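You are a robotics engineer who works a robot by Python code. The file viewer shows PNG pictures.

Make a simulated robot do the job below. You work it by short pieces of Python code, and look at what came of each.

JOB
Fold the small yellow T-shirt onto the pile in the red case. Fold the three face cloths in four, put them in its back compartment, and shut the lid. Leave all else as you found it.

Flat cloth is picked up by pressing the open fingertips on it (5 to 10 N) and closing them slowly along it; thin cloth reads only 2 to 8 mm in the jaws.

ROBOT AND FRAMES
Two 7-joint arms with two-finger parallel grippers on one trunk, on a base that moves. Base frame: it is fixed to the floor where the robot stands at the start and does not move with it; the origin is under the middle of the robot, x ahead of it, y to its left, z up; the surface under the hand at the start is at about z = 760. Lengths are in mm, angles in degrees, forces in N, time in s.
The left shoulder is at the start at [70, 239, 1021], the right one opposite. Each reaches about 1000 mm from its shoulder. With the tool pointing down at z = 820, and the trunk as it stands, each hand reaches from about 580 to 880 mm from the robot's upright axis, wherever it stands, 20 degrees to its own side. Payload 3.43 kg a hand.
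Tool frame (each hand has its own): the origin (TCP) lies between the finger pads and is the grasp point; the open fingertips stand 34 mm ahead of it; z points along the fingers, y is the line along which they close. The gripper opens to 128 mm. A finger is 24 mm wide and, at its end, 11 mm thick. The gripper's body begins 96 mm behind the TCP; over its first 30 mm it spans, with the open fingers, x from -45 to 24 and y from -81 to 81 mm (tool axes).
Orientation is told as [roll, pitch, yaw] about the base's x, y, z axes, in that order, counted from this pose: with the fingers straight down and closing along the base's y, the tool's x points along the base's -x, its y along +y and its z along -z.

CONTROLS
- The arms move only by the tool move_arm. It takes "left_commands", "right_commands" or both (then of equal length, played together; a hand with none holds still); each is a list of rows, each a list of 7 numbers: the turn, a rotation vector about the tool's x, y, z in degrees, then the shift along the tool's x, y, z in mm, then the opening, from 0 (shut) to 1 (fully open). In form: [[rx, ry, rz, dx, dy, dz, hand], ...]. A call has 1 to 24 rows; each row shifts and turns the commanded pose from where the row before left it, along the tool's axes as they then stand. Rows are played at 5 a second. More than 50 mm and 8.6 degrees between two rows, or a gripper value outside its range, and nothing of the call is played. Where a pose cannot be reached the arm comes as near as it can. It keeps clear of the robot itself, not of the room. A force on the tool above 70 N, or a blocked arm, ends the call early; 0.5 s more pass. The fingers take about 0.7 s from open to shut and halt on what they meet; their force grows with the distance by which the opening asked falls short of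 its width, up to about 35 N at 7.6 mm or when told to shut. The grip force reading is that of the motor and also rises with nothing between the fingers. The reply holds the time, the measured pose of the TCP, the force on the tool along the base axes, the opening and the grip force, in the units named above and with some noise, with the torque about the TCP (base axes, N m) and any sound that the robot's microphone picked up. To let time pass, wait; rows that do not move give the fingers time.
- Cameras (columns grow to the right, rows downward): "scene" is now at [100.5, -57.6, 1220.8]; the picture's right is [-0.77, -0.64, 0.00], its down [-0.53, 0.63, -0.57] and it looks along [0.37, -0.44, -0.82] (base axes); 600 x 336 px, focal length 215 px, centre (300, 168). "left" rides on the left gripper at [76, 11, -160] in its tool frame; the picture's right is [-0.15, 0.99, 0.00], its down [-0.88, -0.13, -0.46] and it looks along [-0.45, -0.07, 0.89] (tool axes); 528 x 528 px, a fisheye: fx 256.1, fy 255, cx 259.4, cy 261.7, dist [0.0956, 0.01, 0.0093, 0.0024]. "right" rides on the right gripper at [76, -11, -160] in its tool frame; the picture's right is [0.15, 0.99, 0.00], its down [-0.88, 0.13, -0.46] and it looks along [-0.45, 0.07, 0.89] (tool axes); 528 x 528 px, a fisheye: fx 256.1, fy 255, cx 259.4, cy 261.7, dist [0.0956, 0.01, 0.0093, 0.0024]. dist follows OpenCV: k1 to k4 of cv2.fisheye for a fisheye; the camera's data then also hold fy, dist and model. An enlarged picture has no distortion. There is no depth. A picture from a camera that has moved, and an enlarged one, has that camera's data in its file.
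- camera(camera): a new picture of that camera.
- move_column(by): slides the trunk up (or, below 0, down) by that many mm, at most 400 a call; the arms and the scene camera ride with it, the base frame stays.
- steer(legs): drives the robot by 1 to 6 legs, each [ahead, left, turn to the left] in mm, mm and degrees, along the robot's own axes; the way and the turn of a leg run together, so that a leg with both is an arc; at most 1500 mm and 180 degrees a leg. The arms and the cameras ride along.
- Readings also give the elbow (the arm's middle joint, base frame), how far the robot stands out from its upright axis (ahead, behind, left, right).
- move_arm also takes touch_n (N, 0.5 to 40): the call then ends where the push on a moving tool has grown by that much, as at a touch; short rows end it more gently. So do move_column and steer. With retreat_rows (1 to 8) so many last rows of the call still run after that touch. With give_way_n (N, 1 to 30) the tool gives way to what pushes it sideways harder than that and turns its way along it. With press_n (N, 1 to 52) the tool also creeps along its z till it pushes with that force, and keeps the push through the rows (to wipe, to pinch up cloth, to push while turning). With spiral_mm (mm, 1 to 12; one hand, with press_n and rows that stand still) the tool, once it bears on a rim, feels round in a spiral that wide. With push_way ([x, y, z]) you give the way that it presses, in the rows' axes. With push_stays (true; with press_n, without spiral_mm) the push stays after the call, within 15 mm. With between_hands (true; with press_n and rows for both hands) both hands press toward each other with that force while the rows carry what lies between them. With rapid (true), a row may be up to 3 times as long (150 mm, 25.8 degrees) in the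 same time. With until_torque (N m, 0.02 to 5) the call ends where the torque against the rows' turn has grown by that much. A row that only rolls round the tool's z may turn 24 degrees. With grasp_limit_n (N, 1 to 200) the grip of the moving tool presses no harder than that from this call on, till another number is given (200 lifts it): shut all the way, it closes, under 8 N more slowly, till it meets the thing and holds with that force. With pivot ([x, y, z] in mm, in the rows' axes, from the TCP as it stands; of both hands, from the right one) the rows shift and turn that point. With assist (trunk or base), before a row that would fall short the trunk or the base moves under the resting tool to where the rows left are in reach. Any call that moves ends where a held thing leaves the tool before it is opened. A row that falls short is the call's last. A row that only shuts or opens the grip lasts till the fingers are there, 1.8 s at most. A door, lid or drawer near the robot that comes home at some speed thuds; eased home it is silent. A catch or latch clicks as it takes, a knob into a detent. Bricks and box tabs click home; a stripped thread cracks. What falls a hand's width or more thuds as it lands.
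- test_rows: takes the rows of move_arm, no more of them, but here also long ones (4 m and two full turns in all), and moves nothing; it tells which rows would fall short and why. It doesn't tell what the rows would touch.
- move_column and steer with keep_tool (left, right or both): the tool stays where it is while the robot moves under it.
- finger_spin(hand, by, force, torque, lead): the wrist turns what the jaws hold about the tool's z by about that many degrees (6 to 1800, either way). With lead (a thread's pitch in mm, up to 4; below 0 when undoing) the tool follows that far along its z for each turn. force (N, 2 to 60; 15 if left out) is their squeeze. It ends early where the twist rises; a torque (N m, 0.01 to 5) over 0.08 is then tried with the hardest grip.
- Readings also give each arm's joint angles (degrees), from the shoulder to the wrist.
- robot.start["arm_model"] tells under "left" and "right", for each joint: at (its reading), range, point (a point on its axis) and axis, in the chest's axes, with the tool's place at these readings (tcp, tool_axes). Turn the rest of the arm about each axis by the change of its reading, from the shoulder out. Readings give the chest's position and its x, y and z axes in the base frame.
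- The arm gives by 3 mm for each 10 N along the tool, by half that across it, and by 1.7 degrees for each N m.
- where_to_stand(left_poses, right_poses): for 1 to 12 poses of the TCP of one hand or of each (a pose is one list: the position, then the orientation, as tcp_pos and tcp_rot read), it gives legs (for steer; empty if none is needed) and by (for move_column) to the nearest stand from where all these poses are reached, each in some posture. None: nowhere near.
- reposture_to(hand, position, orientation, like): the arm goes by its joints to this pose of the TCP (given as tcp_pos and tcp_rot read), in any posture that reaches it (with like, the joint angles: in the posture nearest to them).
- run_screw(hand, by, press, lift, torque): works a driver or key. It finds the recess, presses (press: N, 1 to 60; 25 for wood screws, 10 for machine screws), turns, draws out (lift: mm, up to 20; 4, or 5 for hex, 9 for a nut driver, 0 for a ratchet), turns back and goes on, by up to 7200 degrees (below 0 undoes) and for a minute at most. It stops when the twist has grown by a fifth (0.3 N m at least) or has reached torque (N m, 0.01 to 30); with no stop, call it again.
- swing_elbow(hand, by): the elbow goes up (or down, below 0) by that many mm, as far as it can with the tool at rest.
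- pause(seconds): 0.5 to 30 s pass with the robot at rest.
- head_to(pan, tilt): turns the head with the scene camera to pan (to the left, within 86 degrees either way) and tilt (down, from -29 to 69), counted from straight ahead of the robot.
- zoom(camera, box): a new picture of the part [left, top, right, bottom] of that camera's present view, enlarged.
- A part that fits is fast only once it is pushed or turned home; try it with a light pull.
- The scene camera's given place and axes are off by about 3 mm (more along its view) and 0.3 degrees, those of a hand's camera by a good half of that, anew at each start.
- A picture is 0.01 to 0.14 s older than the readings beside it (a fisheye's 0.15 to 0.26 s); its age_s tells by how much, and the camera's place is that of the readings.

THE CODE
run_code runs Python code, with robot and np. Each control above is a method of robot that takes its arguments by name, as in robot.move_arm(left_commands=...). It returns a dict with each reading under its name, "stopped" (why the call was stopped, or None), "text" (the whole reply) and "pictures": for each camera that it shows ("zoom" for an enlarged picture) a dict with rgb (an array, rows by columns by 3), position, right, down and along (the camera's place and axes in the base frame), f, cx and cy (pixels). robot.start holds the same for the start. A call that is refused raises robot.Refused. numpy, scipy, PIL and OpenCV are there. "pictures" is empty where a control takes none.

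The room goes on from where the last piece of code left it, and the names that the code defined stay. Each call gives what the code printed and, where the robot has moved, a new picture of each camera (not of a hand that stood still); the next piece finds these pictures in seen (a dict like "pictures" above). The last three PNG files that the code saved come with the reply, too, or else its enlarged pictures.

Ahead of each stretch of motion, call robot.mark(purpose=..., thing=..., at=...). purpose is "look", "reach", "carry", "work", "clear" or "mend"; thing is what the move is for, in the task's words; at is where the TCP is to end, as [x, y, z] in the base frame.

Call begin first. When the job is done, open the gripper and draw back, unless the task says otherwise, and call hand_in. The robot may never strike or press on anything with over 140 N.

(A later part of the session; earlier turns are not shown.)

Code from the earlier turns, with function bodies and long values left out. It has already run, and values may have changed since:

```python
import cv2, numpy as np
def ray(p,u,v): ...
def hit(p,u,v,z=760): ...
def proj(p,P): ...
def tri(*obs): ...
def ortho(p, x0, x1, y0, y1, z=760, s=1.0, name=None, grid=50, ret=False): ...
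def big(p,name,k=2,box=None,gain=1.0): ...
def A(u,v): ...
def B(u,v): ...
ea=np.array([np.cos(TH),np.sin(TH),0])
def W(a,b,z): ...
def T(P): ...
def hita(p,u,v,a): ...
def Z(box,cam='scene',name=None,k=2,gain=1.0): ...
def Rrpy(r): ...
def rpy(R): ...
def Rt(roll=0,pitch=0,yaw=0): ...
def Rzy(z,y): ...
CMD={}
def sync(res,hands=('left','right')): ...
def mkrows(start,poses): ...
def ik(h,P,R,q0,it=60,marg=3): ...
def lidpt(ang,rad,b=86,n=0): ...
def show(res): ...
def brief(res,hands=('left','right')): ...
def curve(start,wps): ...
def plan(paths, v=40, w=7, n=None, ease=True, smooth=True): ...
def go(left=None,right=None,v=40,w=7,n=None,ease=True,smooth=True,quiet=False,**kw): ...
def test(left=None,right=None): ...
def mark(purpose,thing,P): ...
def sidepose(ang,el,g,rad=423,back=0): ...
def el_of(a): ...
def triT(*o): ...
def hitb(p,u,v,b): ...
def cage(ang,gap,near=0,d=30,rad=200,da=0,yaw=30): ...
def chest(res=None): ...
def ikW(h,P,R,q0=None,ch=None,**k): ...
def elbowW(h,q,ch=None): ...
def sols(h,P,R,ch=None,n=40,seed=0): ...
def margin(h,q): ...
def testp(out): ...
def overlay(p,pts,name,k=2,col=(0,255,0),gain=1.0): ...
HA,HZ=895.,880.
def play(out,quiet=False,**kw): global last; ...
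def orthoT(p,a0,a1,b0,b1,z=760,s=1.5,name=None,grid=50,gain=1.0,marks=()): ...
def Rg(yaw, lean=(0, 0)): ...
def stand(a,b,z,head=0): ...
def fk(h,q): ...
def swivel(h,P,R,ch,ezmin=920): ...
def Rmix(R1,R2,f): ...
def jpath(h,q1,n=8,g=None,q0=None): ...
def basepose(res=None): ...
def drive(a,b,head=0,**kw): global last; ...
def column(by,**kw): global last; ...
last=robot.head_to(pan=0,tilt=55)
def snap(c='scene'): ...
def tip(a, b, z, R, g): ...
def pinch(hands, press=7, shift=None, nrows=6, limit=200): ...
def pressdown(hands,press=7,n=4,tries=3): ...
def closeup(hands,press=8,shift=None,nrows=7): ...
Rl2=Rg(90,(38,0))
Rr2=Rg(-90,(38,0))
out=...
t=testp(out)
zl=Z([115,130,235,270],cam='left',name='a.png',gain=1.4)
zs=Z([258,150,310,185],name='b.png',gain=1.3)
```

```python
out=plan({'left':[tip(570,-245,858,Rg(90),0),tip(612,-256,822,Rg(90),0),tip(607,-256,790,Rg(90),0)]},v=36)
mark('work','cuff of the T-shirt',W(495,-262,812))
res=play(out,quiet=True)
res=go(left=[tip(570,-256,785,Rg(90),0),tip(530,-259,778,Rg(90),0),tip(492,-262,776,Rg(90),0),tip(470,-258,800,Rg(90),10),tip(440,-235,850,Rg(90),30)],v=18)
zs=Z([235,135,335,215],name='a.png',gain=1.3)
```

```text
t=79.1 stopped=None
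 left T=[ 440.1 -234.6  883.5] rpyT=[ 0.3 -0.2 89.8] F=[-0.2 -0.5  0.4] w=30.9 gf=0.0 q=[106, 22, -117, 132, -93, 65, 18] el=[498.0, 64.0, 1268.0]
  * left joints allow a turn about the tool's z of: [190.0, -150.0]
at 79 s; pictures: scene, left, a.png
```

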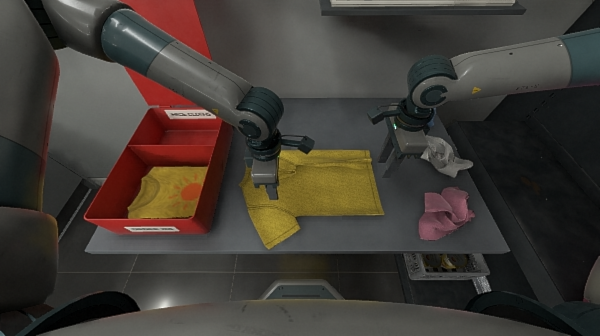

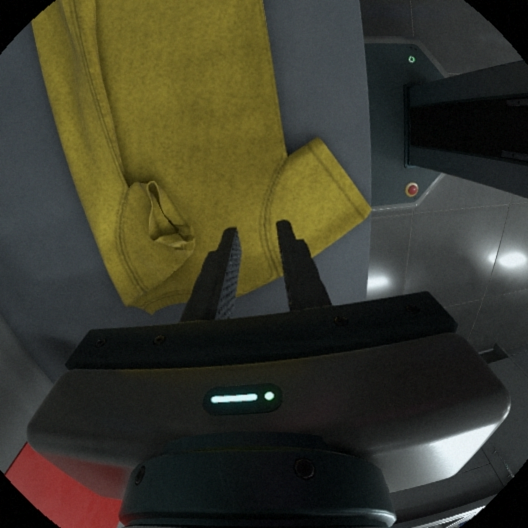

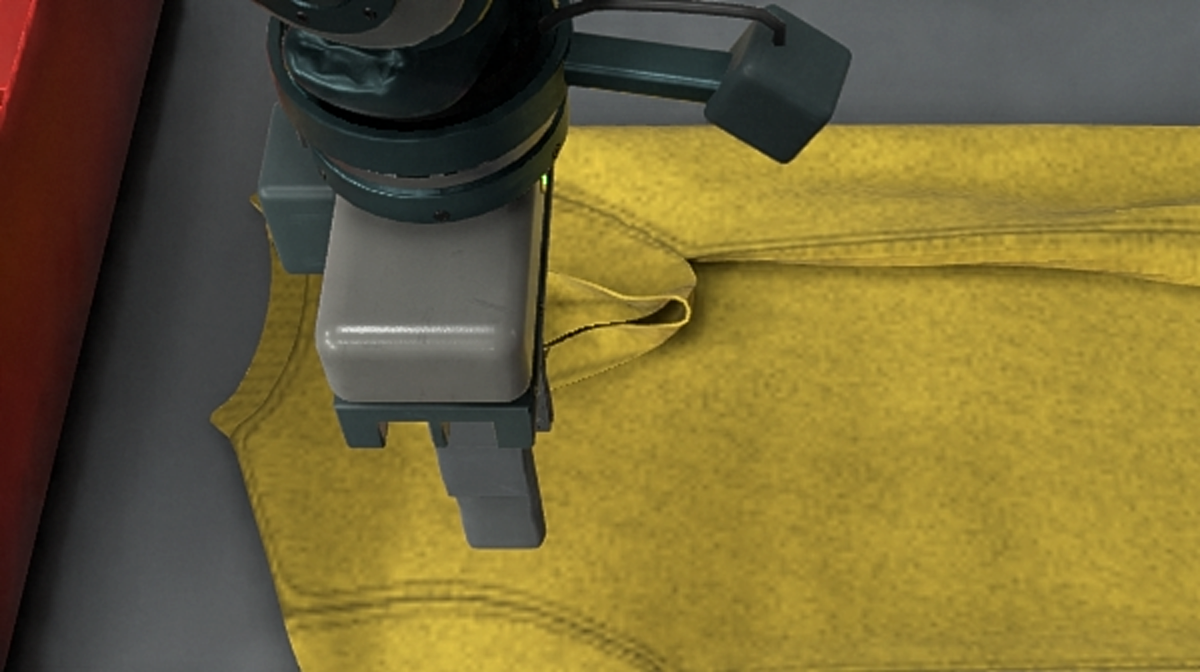

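```python
mark('reach','near sleeve and hem corner of the T-shirt',W(355,-250,800))
drive(-20,-305,0)
column(80,keep_tool='both')
pl=snap('left');pr=snap('right')
orthoT(pl,280,560,-400,-80,z=766,s=3,name='a.png',gain=1.2,grid=25)
orthoT(pr,280,560,-620,-300,z=766,s=3,name='b.png',gain=1.2,grid=25)
```

```text
t=80.8 stopped=None
 left T=[ 390.2 -236.5  882.8] rpyT=[ 0.2 -0.2 89.9] F=[ 0.4 -0.4  0.7] w=30.9 gf=0.1 q=[106, 22, -117, 132, -93, 65, 18] el=[449.0, 62.0, 1268.0]
 right T=[ 449.8 -539.1  903.4] rpyT=[  0.1  -0.1 -90.1] F=[ 0.3 -0.4 -0.1] w=39.3 gf=0.0 q=[107, 48, -118, 129, -90, 72, -11] el=[348.0, -845.0, 1249.0]
base [ -20.9 -308.4   -0.3]
t=82.7 stopped=None
 left T=[ 389.  -236.8  882.6] rpyT=[ 0.2 -0.2 89.9] F=[-0.1 -0.1  0.5] w=30.9 gf=0.0 q=[97, 20, -123, 129, -105, 62, 21] el=[462.0, 49.0, 1284.0]
 right T=[ 449.2 -539.4  903.2] rpyT=[  0.2  -0.1 -90.1] F=[ 0.2 -0.3 -0.4] w=39.3 gf=0.0 q=[99, 46, -121, 127, -101, 66, -8] el=[366.0, -836.0, 1282.0]
chest [ -15.2 -308.  1249.9]
at 83 s; pictures: scene, right, left, a.png, b.png
```

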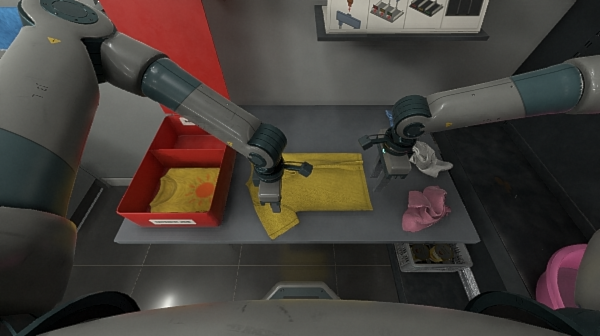

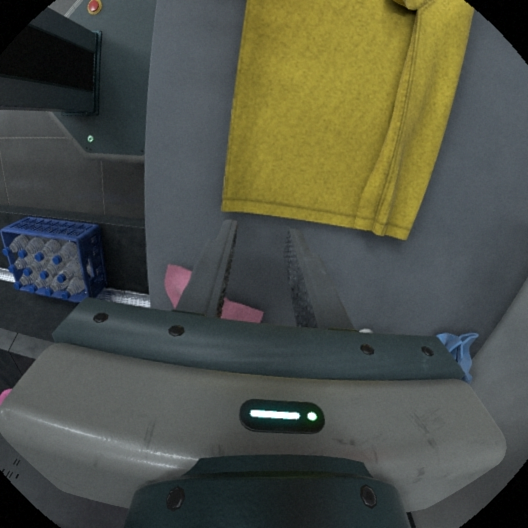

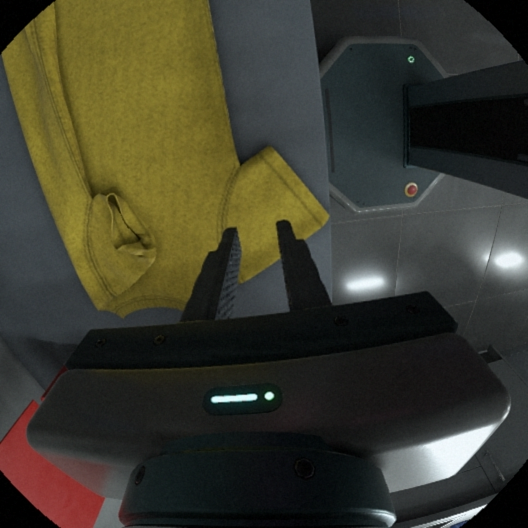

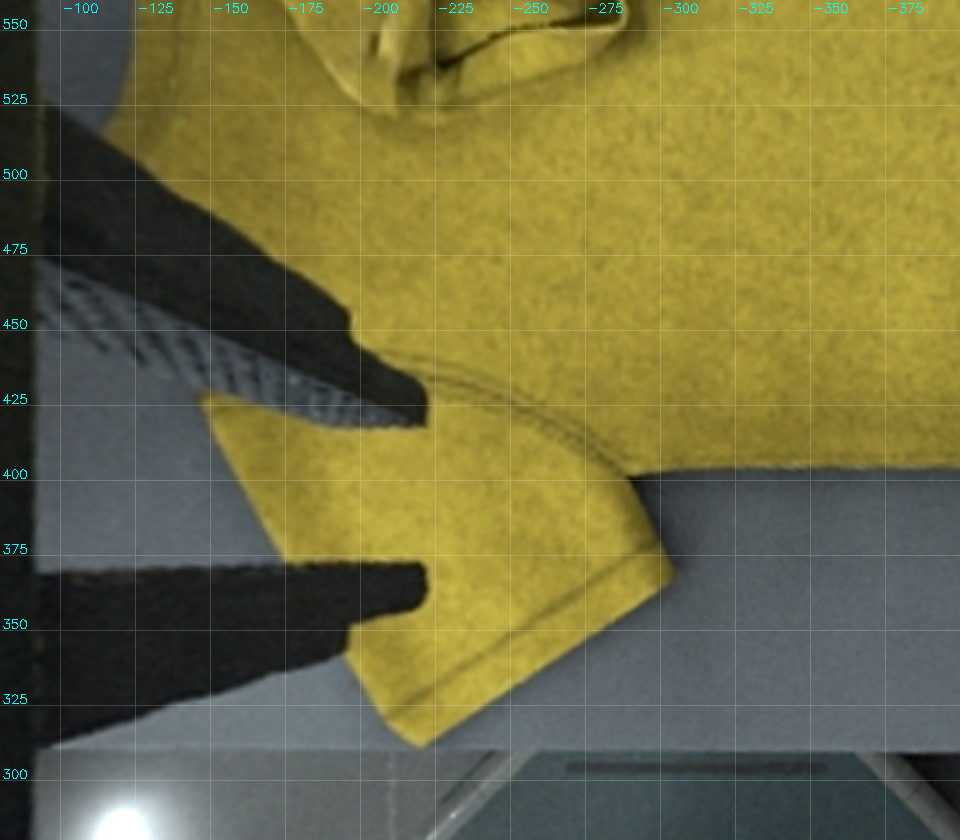

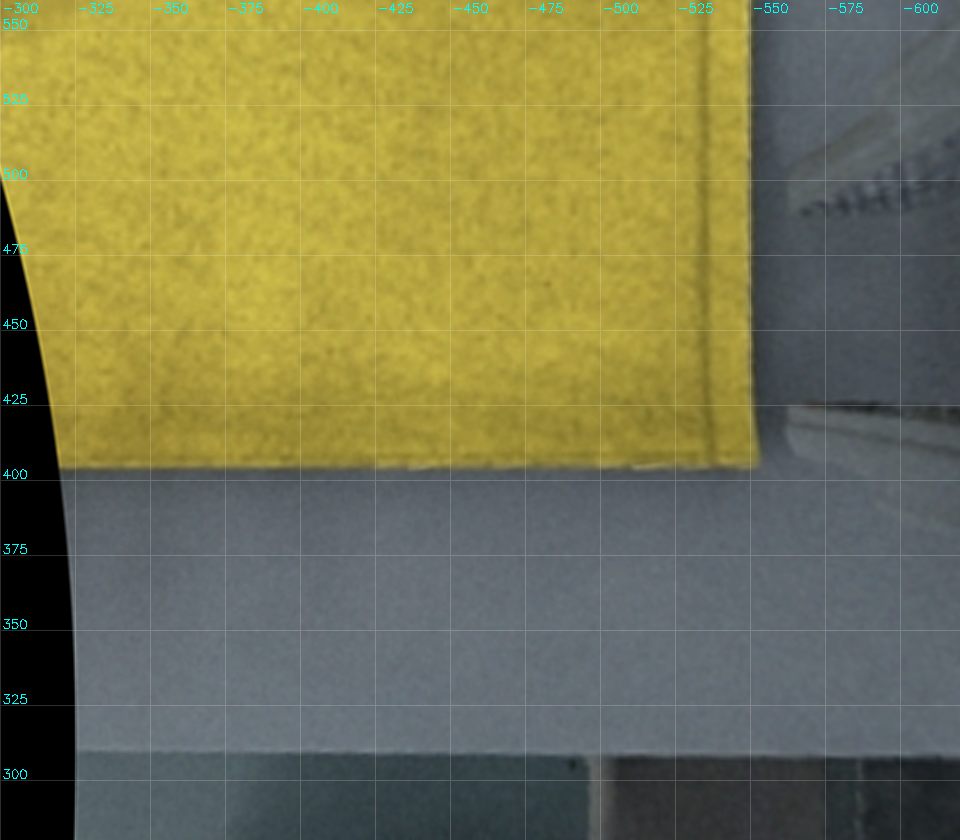

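```python
n_=np.array([0.84,0.545])
RL=Rg(123,n_*3);RR=Rg(-90,(3,0))
out=plan({'left':[tip(352,-244,795,RL,44),tip(347.5,-245,764,RL,44)],'right':[tip(420,-535,795,RR,40),tip(418,-535,764,RR,40)]},v=25,w=7)
t=testp(out);print(t)
if 'every' in t:
    res=play(out)
    ok=pressdown(['left','right'],8)
    if ok:
        mark('work','near side of the T-shirt',W(360,-237,796))
        res=closeup(['left','right'],shift={'left':W(*(n_*15),0),'right':ea*13})
    zl=Z([180,150,340,310],cam='left',name='a.png',gain=1.3);zr=Z([180,150,340,310],cam='right',name='b.png',gain=1.3)
```

```text
every row is in reach
t=84.8 stopped=None
 left T=[ 346.5 -245.4  798.7] rpyT=[ -3.1  -0.1 122.8] F=[ 0.5 -0.3  0.6] w=44.2 gf=0.1 q=[83, 16, -124, 129, -122, 70, 64] el=[464.0, 25.0, 1179.0]
 right T=[ 415.7 -534.9  798.4] rpyT=[  3.   -0.1 -90.1] F=[ 0.6 -0.3  0. ] w=39.3 gf=0.0 q=[86, 44, -125, 126, -122, 62, 2] el=[374.0, -825.0, 1207.0]
  * left joints allow a turn about the tool's z of: [250.0, -140.0]
  * right joints allow a turn about the tool's z of: [190.0, -180.0]
press {'left': (np.float64(10.7), array([ 346.4, -245.2,  795.5])), 'right': (np.float64(11.0), array([ 415.9, -534.5,  795.5]))}
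t=88.2 stopped=None
 left T=[ 357.9 -238.   795.9] rpyT=[ -3.1   0.3 123. ] F=[-2.6 -2.   7. ] w=3.4 gf=34.7 q=[83, 18, -124, 128, -122, 69, 62] el=[461.0, 38.0, 1181.0]
 right T=[ 428.4 -534.5  796.1] rpyT=[  2.8   0.1 -89.9] F=[-3.   0.1  7.9] w=2.7 gf=35.1 q=[86, 43, -125, 124, -120, 61, 0] el=[376.0, -823.0, 1207.0]
  * left joints allow a turn about the tool's z of: [250.0, -140.0]
  * right joints allow a turn about the tool's z of: [190.0, -180.0]
at 88 s; pictures: scene, right, left, a.png, b.png
```

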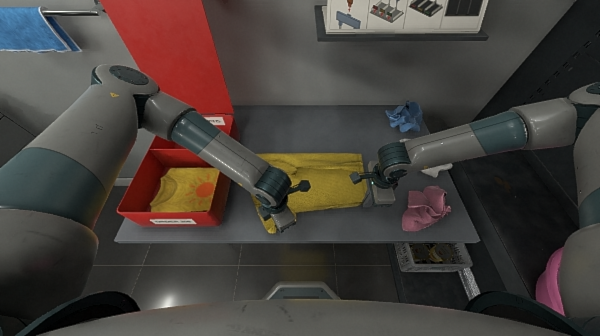

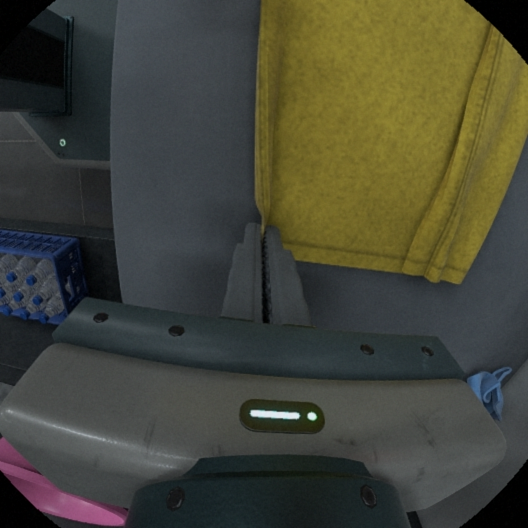

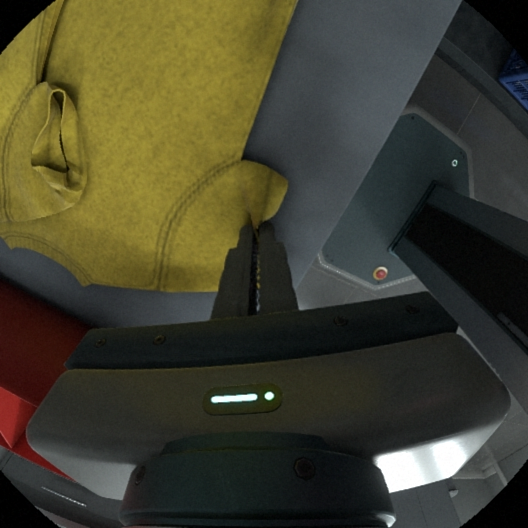

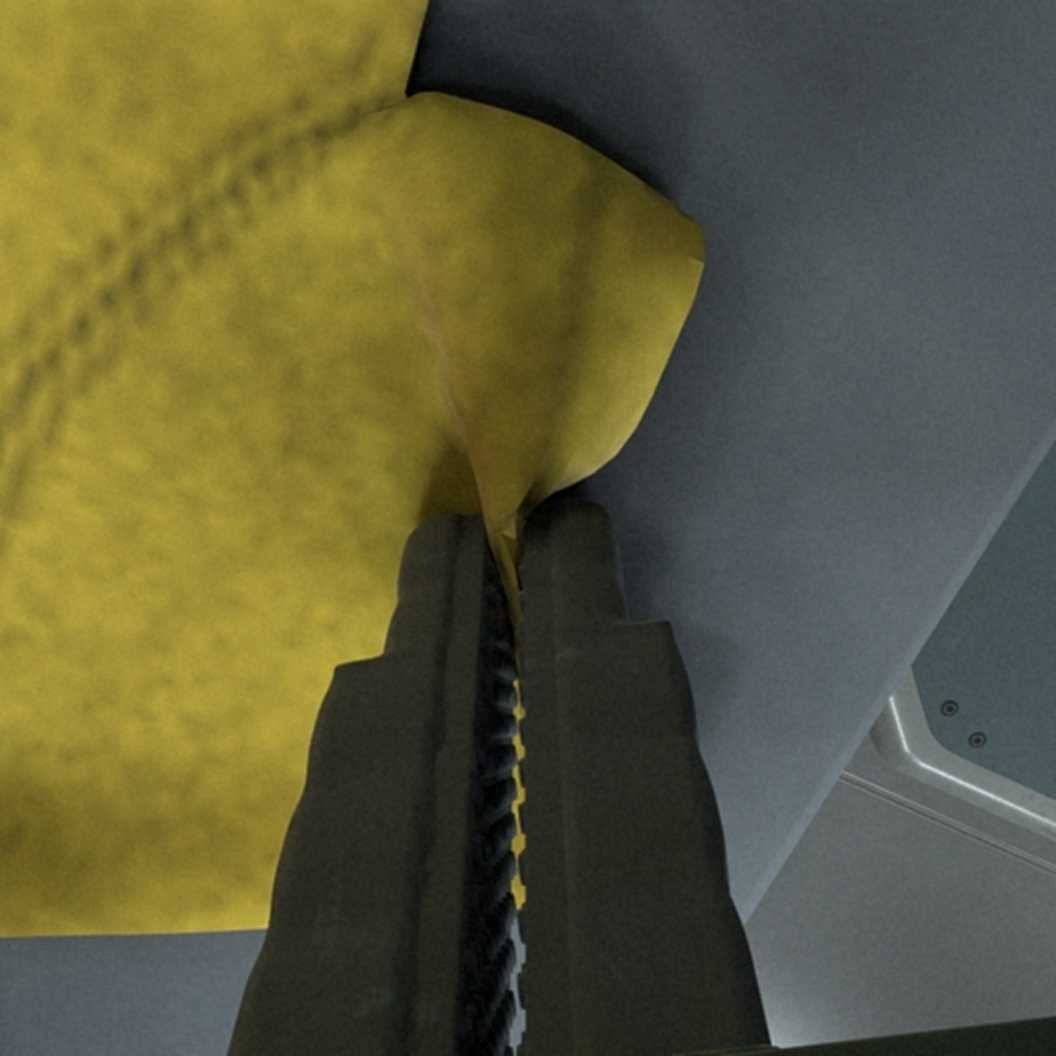

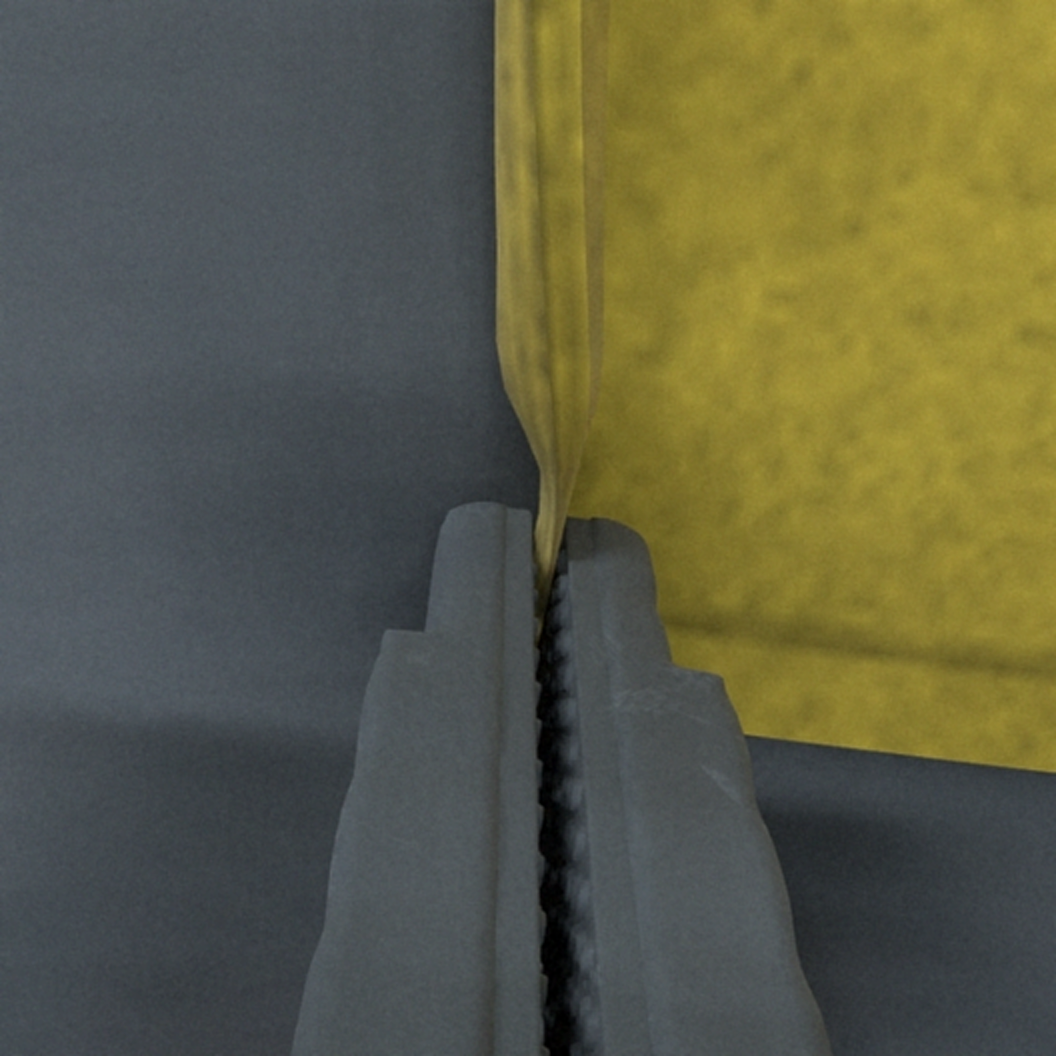

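```python
orthoT(seen['right'],300,700,-620,-300,z=768,s=2.4,name='b.png',gain=1.2,grid=25)
orthoT(seen['left'],300,700,-420,-80,z=768,s=2.4,name='a.png',gain=1.2,grid=25)
m_=np.array([-0.84,0.545])
LW=[tip(368,-237,798,Rg(118),0),tip(410,-236,848,Rg(105),0),tip(478,-236,868,Rg(90),0),tip(535,-236,853,Rg(75,(-14,3)),0),tip(570,-236,825,Rg(64,(-24,10)),0),tip(588,-236,798,Rg(57,m_*34),0)]
RW=[tip(432,-535,779,Rg(-90),0),tip(449,-535,798,Rg(-90),0),tip(476,-535,807,Rg(-90),0),tip(499,-535,803,Rg(-90,(-14,0)),0),tip(513,-535,793,Rg(-90,(-26,0)),0),tip(521,-535,781,Rg(-90,(-36,0)),0)]
out=plan({'left':LW,'right':RW},v=26,w=6)
print(len(out['left']),testp(out))
```

```text
16 every row is in reach
at 88 s; pictures: scene, b.png, a.png
```

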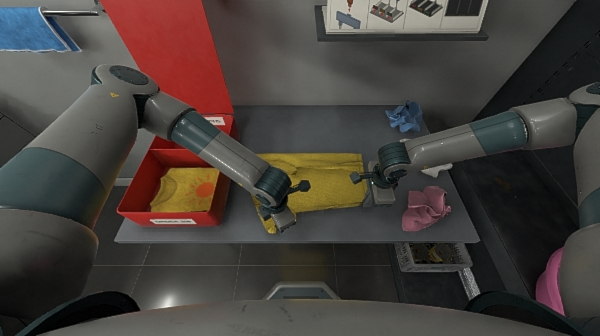

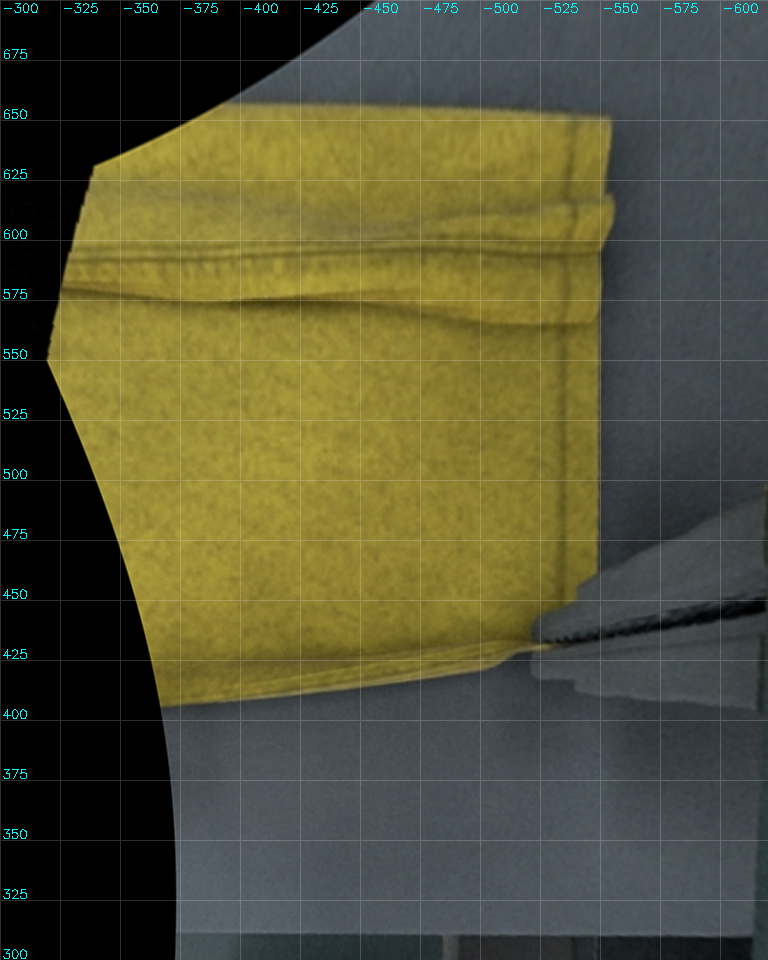

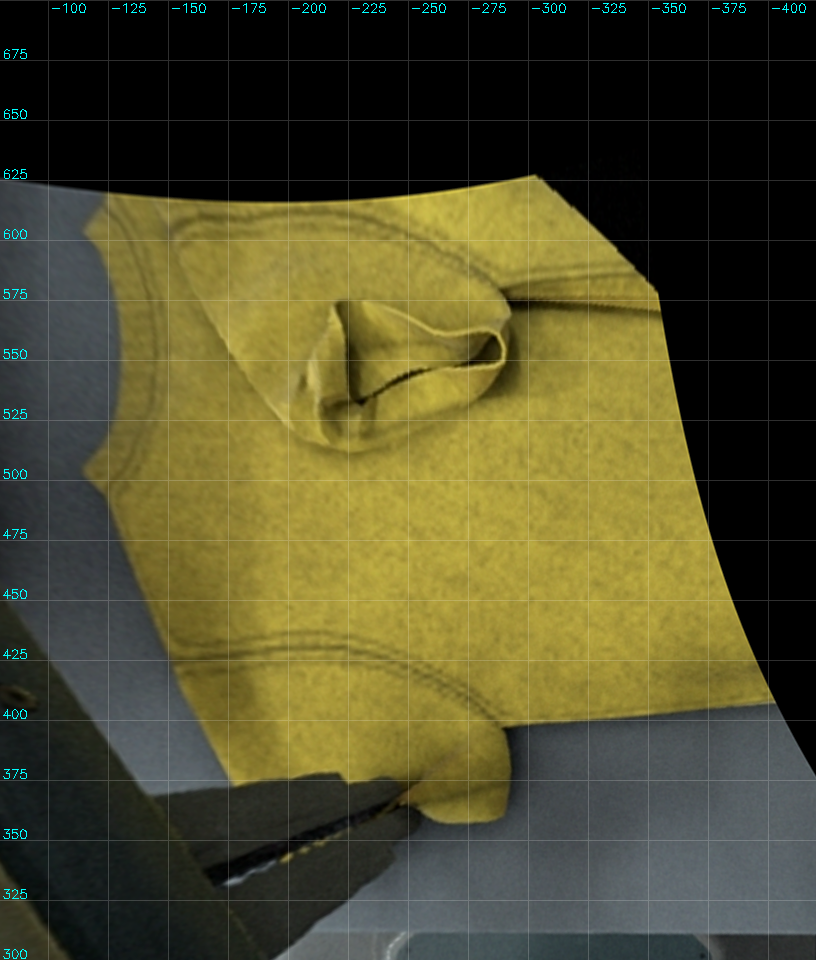

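```python
LW=[tip(367,-238,797,Rg(118),0),tip(405,-238,845,Rg(105),0),tip(468,-238,863,Rg(90),0),tip(522,-238,850,Rg(75,(-14,3)),0),tip(555,-238,824,Rg(64,(-24,10)),0),tip(572,-238,799,Rg(57,m_*34),0)]
out=plan({'left':LW,'right':RW},v=24,w=6)
mark('work','near side of the T-shirt',LW[-1][0])
res=play(out)
zs=Z([230,130,390,230],name='a.png',gain=1.2)
orthoT(zs,380,720,-620,-60,z=772,s=1.9,name='b.png')
```

```text
t=92.1 stopped=None
 left T=[ 588.5 -248.3  828. ] rpyT=[33.6 -0.5 57.2] F=[ 0.3 -0.4  1.2] w=3.4 gf=34.8 q=[82, -2, -119, 49, -68, 96, -75] el=[471.0, -108.0, 1174.0]
 right T=[ 540.9 -534.7  808.4] rpyT=[-35.7  -0.1 -90.1] F=[ 0.6 -0.2 -0.8] w=2.7 gf=34.8 q=[81, 26, -116, 68, -63, 87, -54] el=[440.0, -708.0, 1175.0]
  * left joints allow a turn about the tool's z of: [90.0, -250.0]
  * right joints allow a turn about the tool's z of: [240.0, -120.0]
at 92 s; pictures: scene, right, left, a.png, b.png
```

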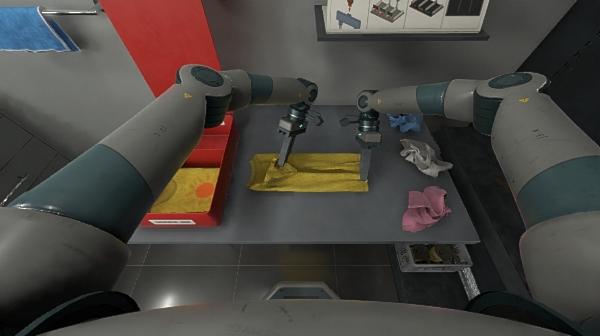

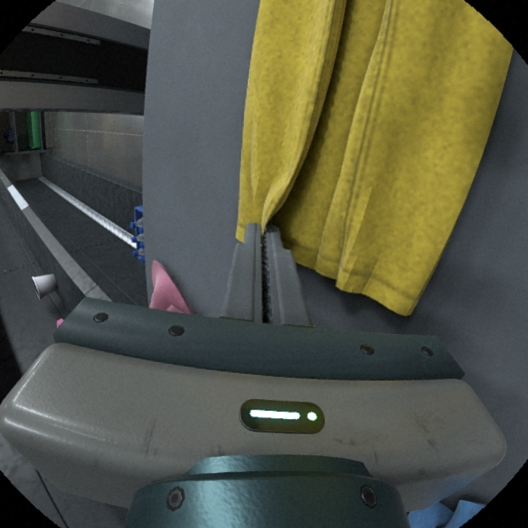

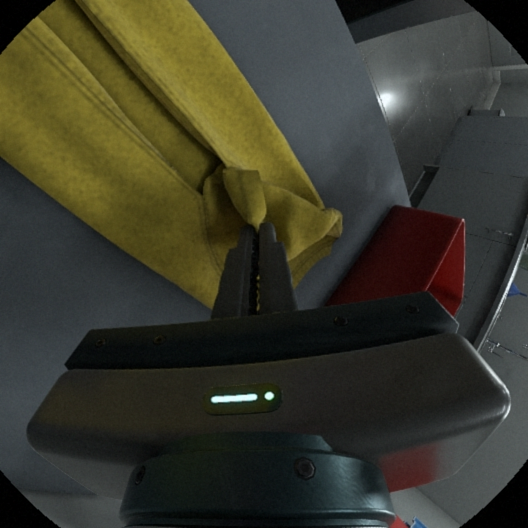

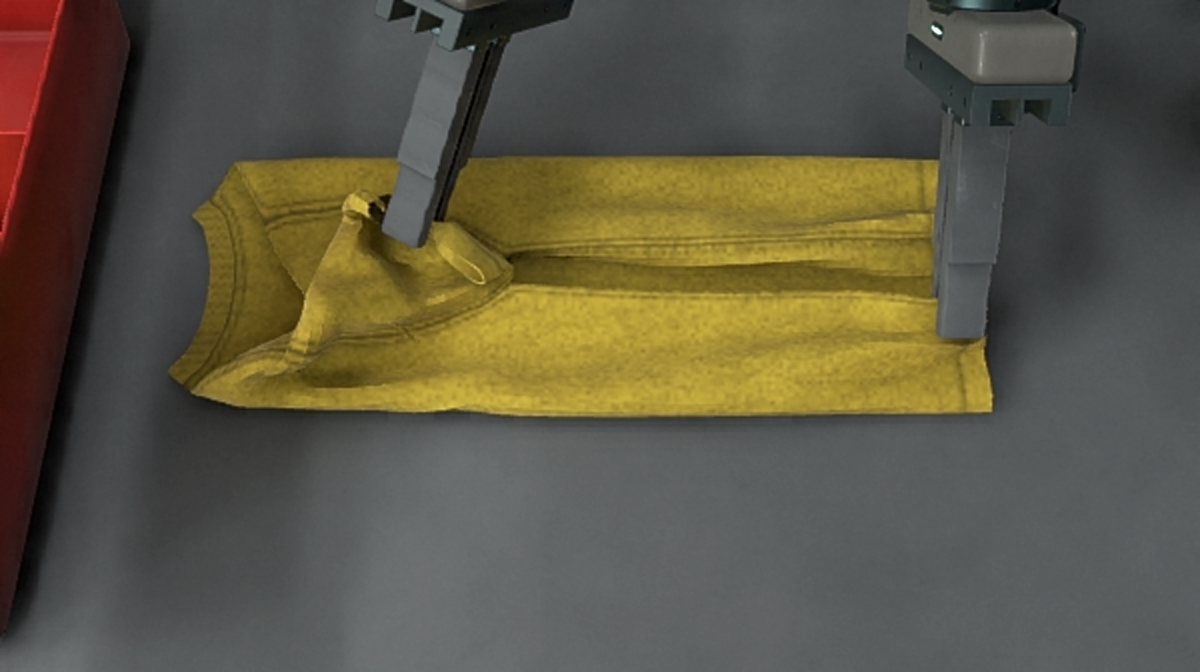

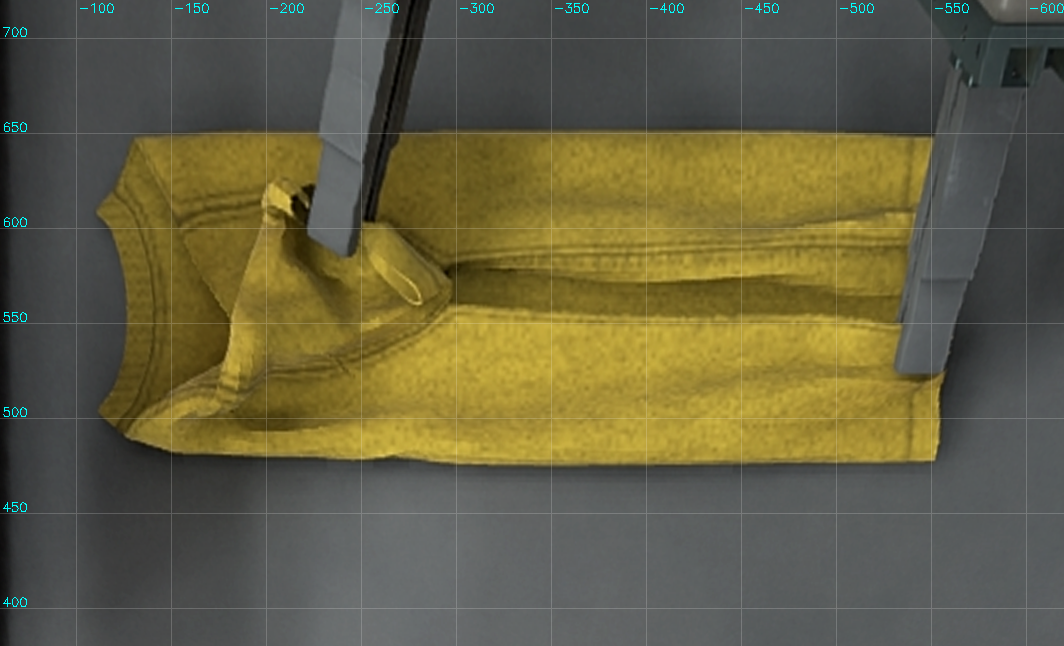

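```python
RlE=Rg(57,m_*34);RrE=Rg(-90,(-36,0))
res=go(left=[tip(570,-228,792,RlE,0)],right=[tip(521,-535,779,RrE,0)],n=2,quiet=True)
mark('clear','small yellow T-shirt',W(630,-270,900))
go(left=[(None,None,18/128)],right=[(None,None,18/128)],n=1,quiet=True)
out=plan({'left':[tip(590,-238,800,RlE,22),tip(615,-255,830,Rg(70,m_*20),30),tip(630,-300,880,Rg(100),40)],
          'right':[tip(541,-535,786,RrE,22),tip(556,-540,820,Rg(-85,(-20,0)),30),tip(530,-560,880,Rg(-60),40)]},v=26,w=7)
t=testp(out);print(t)
if 'every' in t:
    res=play(out)
    zs=Z([230,130,390,230],name='a.png',gain=1.2)
    orthoT(zs,400,720,-620,-60,z=772,s=1.9,name='b.png')
```

```text
every row is in reach
t=97.2 stopped=None
 left T=[ 630.4 -298.7  914.2] rpyT=[ 0.3  0.  99.8] F=[-0.2  0.5  0. ] w=40.3 gf=0.1 q=[98, 9, -118, 81, -77, 65, -13] el=[476.0, -28.0, 1291.0]
 right T=[ 530.6 -559.6  913.2] rpyT=[  0.3   0.1 -59.7] F=[ 0.9 -0.6  0. ] w=40.6 gf=0.2 q=[99, 45, -119, 113, -93, 66, -54] el=[371.0, -830.0, 1286.0]
  * left joints allow a turn about the tool's z of: [160.0, -200.0]
  * right joints allow a turn about the tool's z of: [220.0, -110.0]
at 97 s; pictures: scene, right, left, a.png, b.png
```

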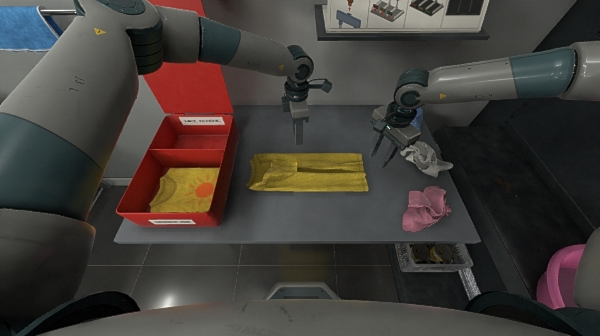

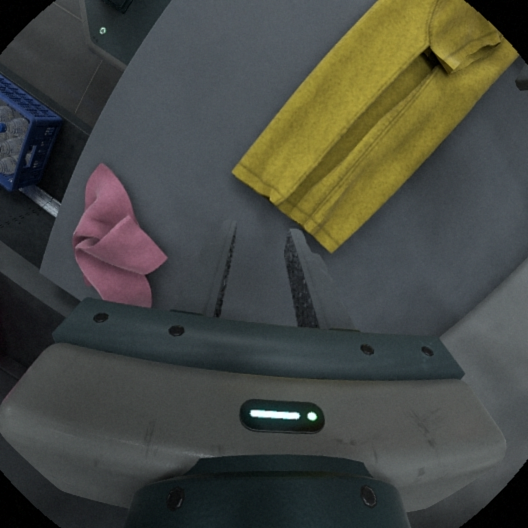

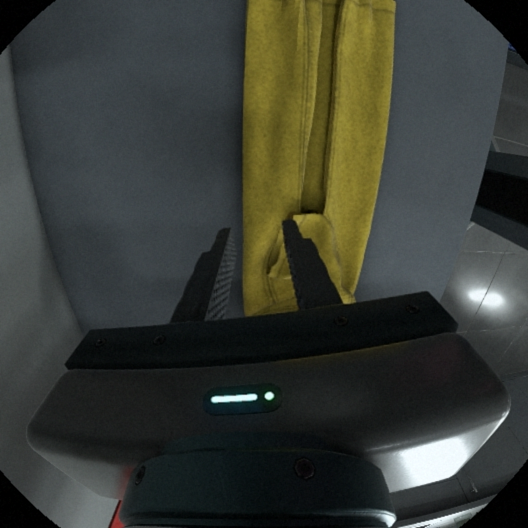

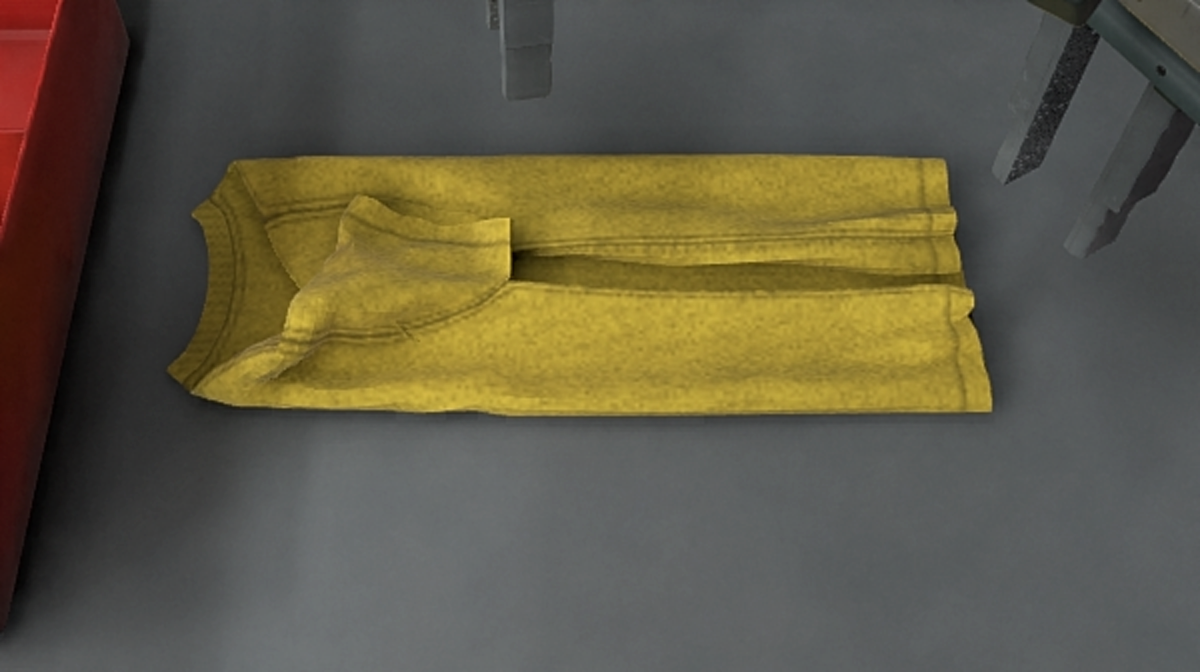

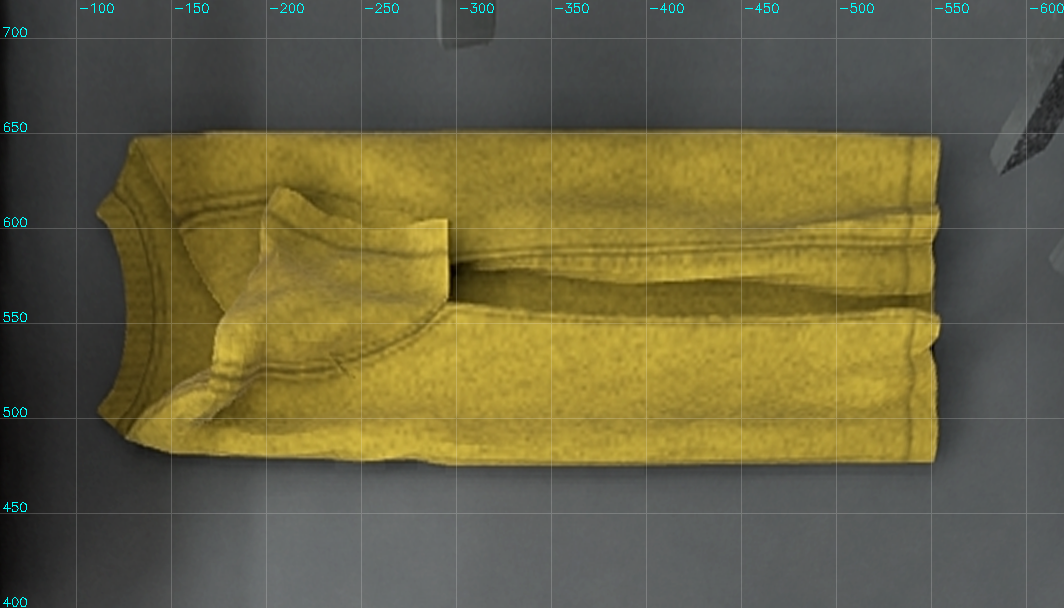

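```python
def chk(st,lst):
    ch=stand(*st);s=''
    for h,p in lst:
        o=swivel(h,p[0],p[1],ch);s+=' | '+('--' if o is None else 'm%d q7=%d q4=%d'%(o[0],o[1][6],o[1][3]))
    print(st,s)
lst=[('left',tip(627,-535,765,Rg(180,(-7,5)),0)),('right',tip(500,-535,765,Rg(0,(7,5)),0)),('left',tip(627,-350,960,Rg(180,(-7,0)),0)),('right',tip(500,-350,960,Rg(0,(7,0)),0)),('left',tip(627,-170,800,Rg(180,(-7,-18)),0)),('right',tip(500,-170,800,Rg(0,(7,-18)),0))]
for st in ((-15,-308,1250),(40,-360,1250),(40,-360,1180),(60,-380,1200),(20,-380,1200)): chk(st,lst)
```

```text
(-15, -308, 1250)  | -- | m28 q7=-104 q4=115 | m27 q7=62 q4=68 | m26 q7=-83 q4=117 | m45 q7=41 q4=77 | m7 q7=-86 q4=74
(40, -360, 1250)  | -- | m19 q7=-89 q4=124 | m33 q7=68 q4=87 | m22 q7=-71 q4=121 | m44 q7=44 q4=90 | --
(40, -360, 1180)  | m7 q7=66 q4=49 | m14 q7=-89 q4=129 | m35 q7=67 q4=87 | m22 q7=-76 q4=121 | m45 q7=47 q4=95 | --
(60, -380, 1200)  | m11 q7=70 q4=59 | m12 q7=-75 q4=131 | m34 q7=70 q4=93 | m21 q7=-70 q4=122 | m45 q7=46 q4=98 | --
(20, -380, 1200)  | m8 q7=61 q4=46 | m19 q7=-90 q4=124 | m34 q7=63 q4=84 | m27 q7=-78 q4=116 | m45 q7=41 q4=89 | --
at 97 s; pictures: none, as the robot has not moved
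```

```python
def mm(st,lst):
    ch=stand(*st);ms=[]
    for h,p in lst:
        o=swivel(h,p[0],p[1],ch);ms.append(-1 if o is None else int(o[0]))
    return ms
A_=[('left',tip(627,-535,765,Rg(180,(-7,4)),0)),('right',tip(500,-535,765,Rg(0,(7,4)),0)),('left',tip(627,-165,800,Rg(180,(-7,-14)),0)),('right',tip(500,-165,800,Rg(0,(7,-14)),0))]
B_=[('right',tip(627,-535,765,Rg(180,(-7,4)),0)),('left',tip(500,-535,765,Rg(0,(7,4)),0)),('right',tip(627,-165,800,Rg(180,(-7,-14)),0)),('left',tip(500,-165,800,Rg(0,(7,-14)),0))]
for nm,l in (('A',A_),('B',B_)):
    rs=[]
    for a in (0,40,80):
        for b in (-310,-335,-360):
            for z in (1120,1200):
                m=mm((a,b,z),l);rs.append((min(m),a,b,z,m))
    print(nm,sorted(rs,reverse=True)[:5])
```

```text
A [(6, 80, -335, 1200, [6, 8, 40, 6]), (5, 40, -335, 1120, [5, 10, 42, 8]), (5, 40, -360, 1200, [7, 15, 45, 5]), (5, 40, -360, 1120, [9, 10, 41, 5]), (5, 0, -360, 1120, [5, 17, 40, 5])]
B [(6, 80, -310, 1200, [42, 7, 9, 6]), (6, 40, -310, 1120, [37, 6, 7, 9]), (5, 80, -335, 1200, [42, 9, 5, 6]), (5, 40, -310, 1200, [42, 5, 6, 13]), (-1, 80, -310, 1120, [37, 5, 10, -1])]
at 97 s; pictures: none, as the robot has not moved
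```

```python
mark('reach','hem of the T-shirt',W(627,-535,800))
drive(40,-352,0)
column(-100,keep_tool='both')
RL=Rg(180,(-7,4.5));RR=Rg(0,(7,4.5))
LP=[tip(660,-450,870,Rg(140,(-4,2)),46),tip(632,-530,815,RL,50),tip(627,-534,768,RL,50)]
RP=[tip(520,-570,870,Rg(-25,(4,2)),46),tip(498,-537,815,RR,50),tip(500,-534,768,RR,50)]
out=plan({'left':LP,'right':RP},v=32,w=7.5)
print(len(out['left']),testp(out))
def hemfold(b0,b1,h=190):
    L=[];Rr=[]
    for f,zz,ln in ((0.03,0.18,2),(0.2,0.66,0),(0.5,1.0,0),(0.75,0.8,-5),(0.92,0.45,-10),(1,0.17,-14)):
        L.append(tip(627,b0+(b1-b0)*f,765+h*zz,Rg(180,(-7,ln)),0));Rr.append(tip(500,b0+(b1-b0)*f,765+h*zz,Rg(0,(7,ln)),0))
    return L,Rr
L,Rr=hemfold(-516,-160,150)
print(testp(plan({'left':LP+L,'right':RP+Rr},v=32,w=7.5)))
```

```text
t=99.1 stopped=None
 left T=[ 689.6 -342.6  914.1] rpyT=[  0.4   0.1 100.1] F=[0.6 0.  0.4] w=40.3 gf=0.1 q=[98, 10, -118, 81, -77, 64, -13] el=[537.0, -70.0, 1291.0]
 right T=[ 589.8 -604.2  913.9] rpyT=[  0.3   0.1 -59.8] F=[ 0.9 -0.8  0.1] w=40.6 gf=0.0 q=[99, 45, -119, 113, -93, 66, -54] el=[430.0, -874.0, 1287.0]
  * the left wrist leant on something, up to 12 N
base [  40.1 -347.4   -0.3]
t=101.2 stopped=None
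 left T=[ 690.  -342.7  914.9] rpyT=[  0.4   0.1 100.1] F=[-0.1 -0.3  0.5] w=40.3 gf=0.1 q=[105, 11, -114, 83, -71, 71, -14] el=[525.0, -59.0, 1251.0]
 right T=[ 589.9 -604.4  914.3] rpyT=[  0.3   0.1 -59.7] F=[ 0.3 -0.5  0.2] w=40.6 gf=0.2 q=[109, 47, -115, 114, -83, 74, -56] el=[411.0, -883.0, 1239.0]
chest [  45.2 -351.9 1151. ]
14 every row is in reach
every row is in reach
at 101 s; pictures: scene, right, left
```

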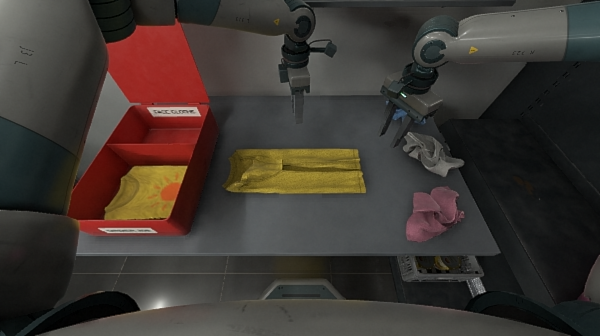

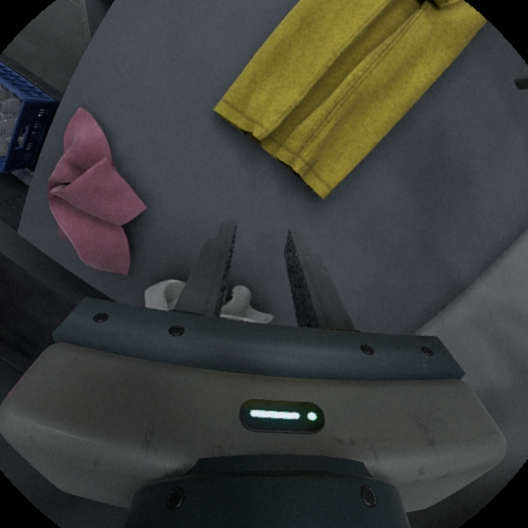

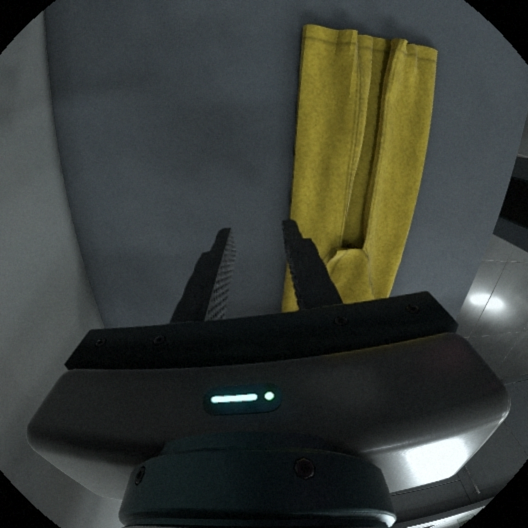

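```python
CA=-135.  # how far the case is drawn out
def obstacles():
    o={'shelf':([745,-960,1150],[980,-363,1520]),'bracket':([860,-410,1075],[980,-385,1155]),'cabinet':([815,-200,1298],[980,158,1900]),'wall':([962,-2000,0],[1100,2000,2500]),
       'caseR':([486+CA,-49,760],[892+CA,-44,878]),'caseL':([486+CA,215,760],[892+CA,220,878]),'caseF':([486+CA,-49,760],[491+CA,220,878]),'caseD':([713+CA,-49,760],[718+CA,220,878]),'caseB':([886+CA,-49,760],[892+CA,220,878]),
       'rack':([-1500,-1400,0],[900,-935,880]),'table':([310,-877,730],[962,278,760])}
    if LIDOPEN:
        for i in range(5): o['lid%d'%i]=([HA+CA-3+i*11,-49,880+i*87],[HA+CA+3+(i+1)*11,220,880+(i+1)*87])
    return o
LIDOPEN=True
def boxpts(x,y,z,n=(3,5,3)): return np.array([[i,j,k] for i in np.linspace(*x,n[0]) for j in np.linspace(*y,n[1]) for k in np.linspace(*z,n[2])])
BODY=np.vstack([boxpts((-45,26),(-82,82),(-160,-96),(3,9,3)),boxpts((55,102),(-35,35),(-190,-135),(2,3,2))])
def handpts(P,R,g):
    w=g*64;F=np.vstack([boxpts((-12,12),(s*w,s*(w+11)),(10,34),(2,2,2)) for s in(1,-1)]+[boxpts((-13,13),(s*w,s*(w+21)),(-96,10),(2,2,7)) for s in(1,-1)])
    pts=np.vstack([BODY,F,[[0,0,-185],[0,0,-236]]]);rad=np.r_[np.zeros(len(pts)-2),52,64]
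    return T(P+pts@R.T),rad,len(BODY),len(F)
def clear(out,skip=(),arm=True,show=True,ch=None):
    ob=obstacles();worst={};qs={h:np.array(last[h+'_joint angles']) for h in ('left','right')};N=len(next(iter(out.values())))
    for i in range(N):
        allp={}
        for h in ('left','right'):
            P,R,g=out[h][i] if h in out else CMD[h]
            pts,rad,nb,nf=handpts(P,R,g);isf=np.zeros(len(pts),bool);isf[nb:nb+nf]=True
            if arm:
                q,e=ikW(h,P,R,qs[h],ch,it=15);qs[h]=q;el=elbowW(h,q,ch);wr=pts[-1]
                fa=np.array([wr+(el-wr)*f for f in (.25,.5,.75,1)]);pts=np.vstack([pts,fa]);rad=np.r_[rad,50,52,58,70];isf=np.r_[isf,[False]*4]
            allp[h]=(pts,rad,isf)
            if h not in out: continue
            for k,(lo,hi) in ob.items():
                if k in skip: continue
                d=np.linalg.norm(np.maximum(np.maximum(np.array(lo)-pts,pts-np.array(hi)),0),axis=1)-rad
                if k=='table': d=d[~isf]
                kk=(h,k[:3] if k.startswith('lid') else k)
                if kk not in worst or d.min()<worst[kk][0]: worst[kk]=(round(float(d.min())),i)
        (p1,r1,f1),(p2,r2,f2)=allp['left'],allp['right']
        d=(np.linalg.norm(p1[:,None]-p2[None],axis=2)-r1[:,None]-r2[None]).min()
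        if ('both','hands') not in worst or d<worst[('both','hands')][0]: worst[('both','hands')]=(round(float(d)),i)
    w={k:v for k,v in worst.items() if v[0]<45}
    if show: print('clearances',w)
    return min([v[0] for v in worst.values()])
RL=Rg(180,(-4,4.5));RR=Rg(0,(10,4.5))
LP=[tip(650,-365,852,Rg(112),42),tip(632,-460,830,Rg(150,(-2,2)),46),tip(627,-530,805,RL,50),tip(627,-534,768,RL,50)]
RP=[tip(550,-590,862,Rg(-45,(2,1)),42),tip(505,-560,840,Rg(-18,(7,3)),46),tip(498,-537,805,RR,50),tip(500,-534,768,RR,50)]
out=plan({'left':LP,'right':RP},v=32,w=7.5)
print(len(out['left']),testp(out));clear(out)
def hemfold(b0,b1,h=140):
    L=[];Rr=[]
    for f,zz,ln in ((0.03,0.18,2),(0.2,0.66,0),(0.5,1.0,0),(0.75,0.85,-5),(0.92,0.55,-10),(1,0.25,-14)):
        L.append(tip(627,b0+(b1-b0)*f,765+h*zz,Rg(180,(-4,ln)),0));Rr.append(tip(500,b0+(b1-b0)*f,765+h*zz,Rg(0,(10,ln)),0))
    return L,Rr
L,Rr=hemfold(-516,-160)
o2=plan({'left':LP+L,'right':RP+Rr},v=32,w=7.5);print(testp(o2));clear({h:p[14:] for h,p in o2.items()})
```

```text
14 every row is in reach
clearances {('left', 'shelf'): (5, 0), ('both', 'hands'): (17, 7)}
every row is in reach
clearances {('left', 'shelf'): (30, 5), ('left', 'caseR'): (26, 13), ('left', 'caseD'): (32, 13), ('left', 'lid'): (34, 13), ('right', 'caseR'): (22, 13)}
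at 101 s; pictures: scene
```

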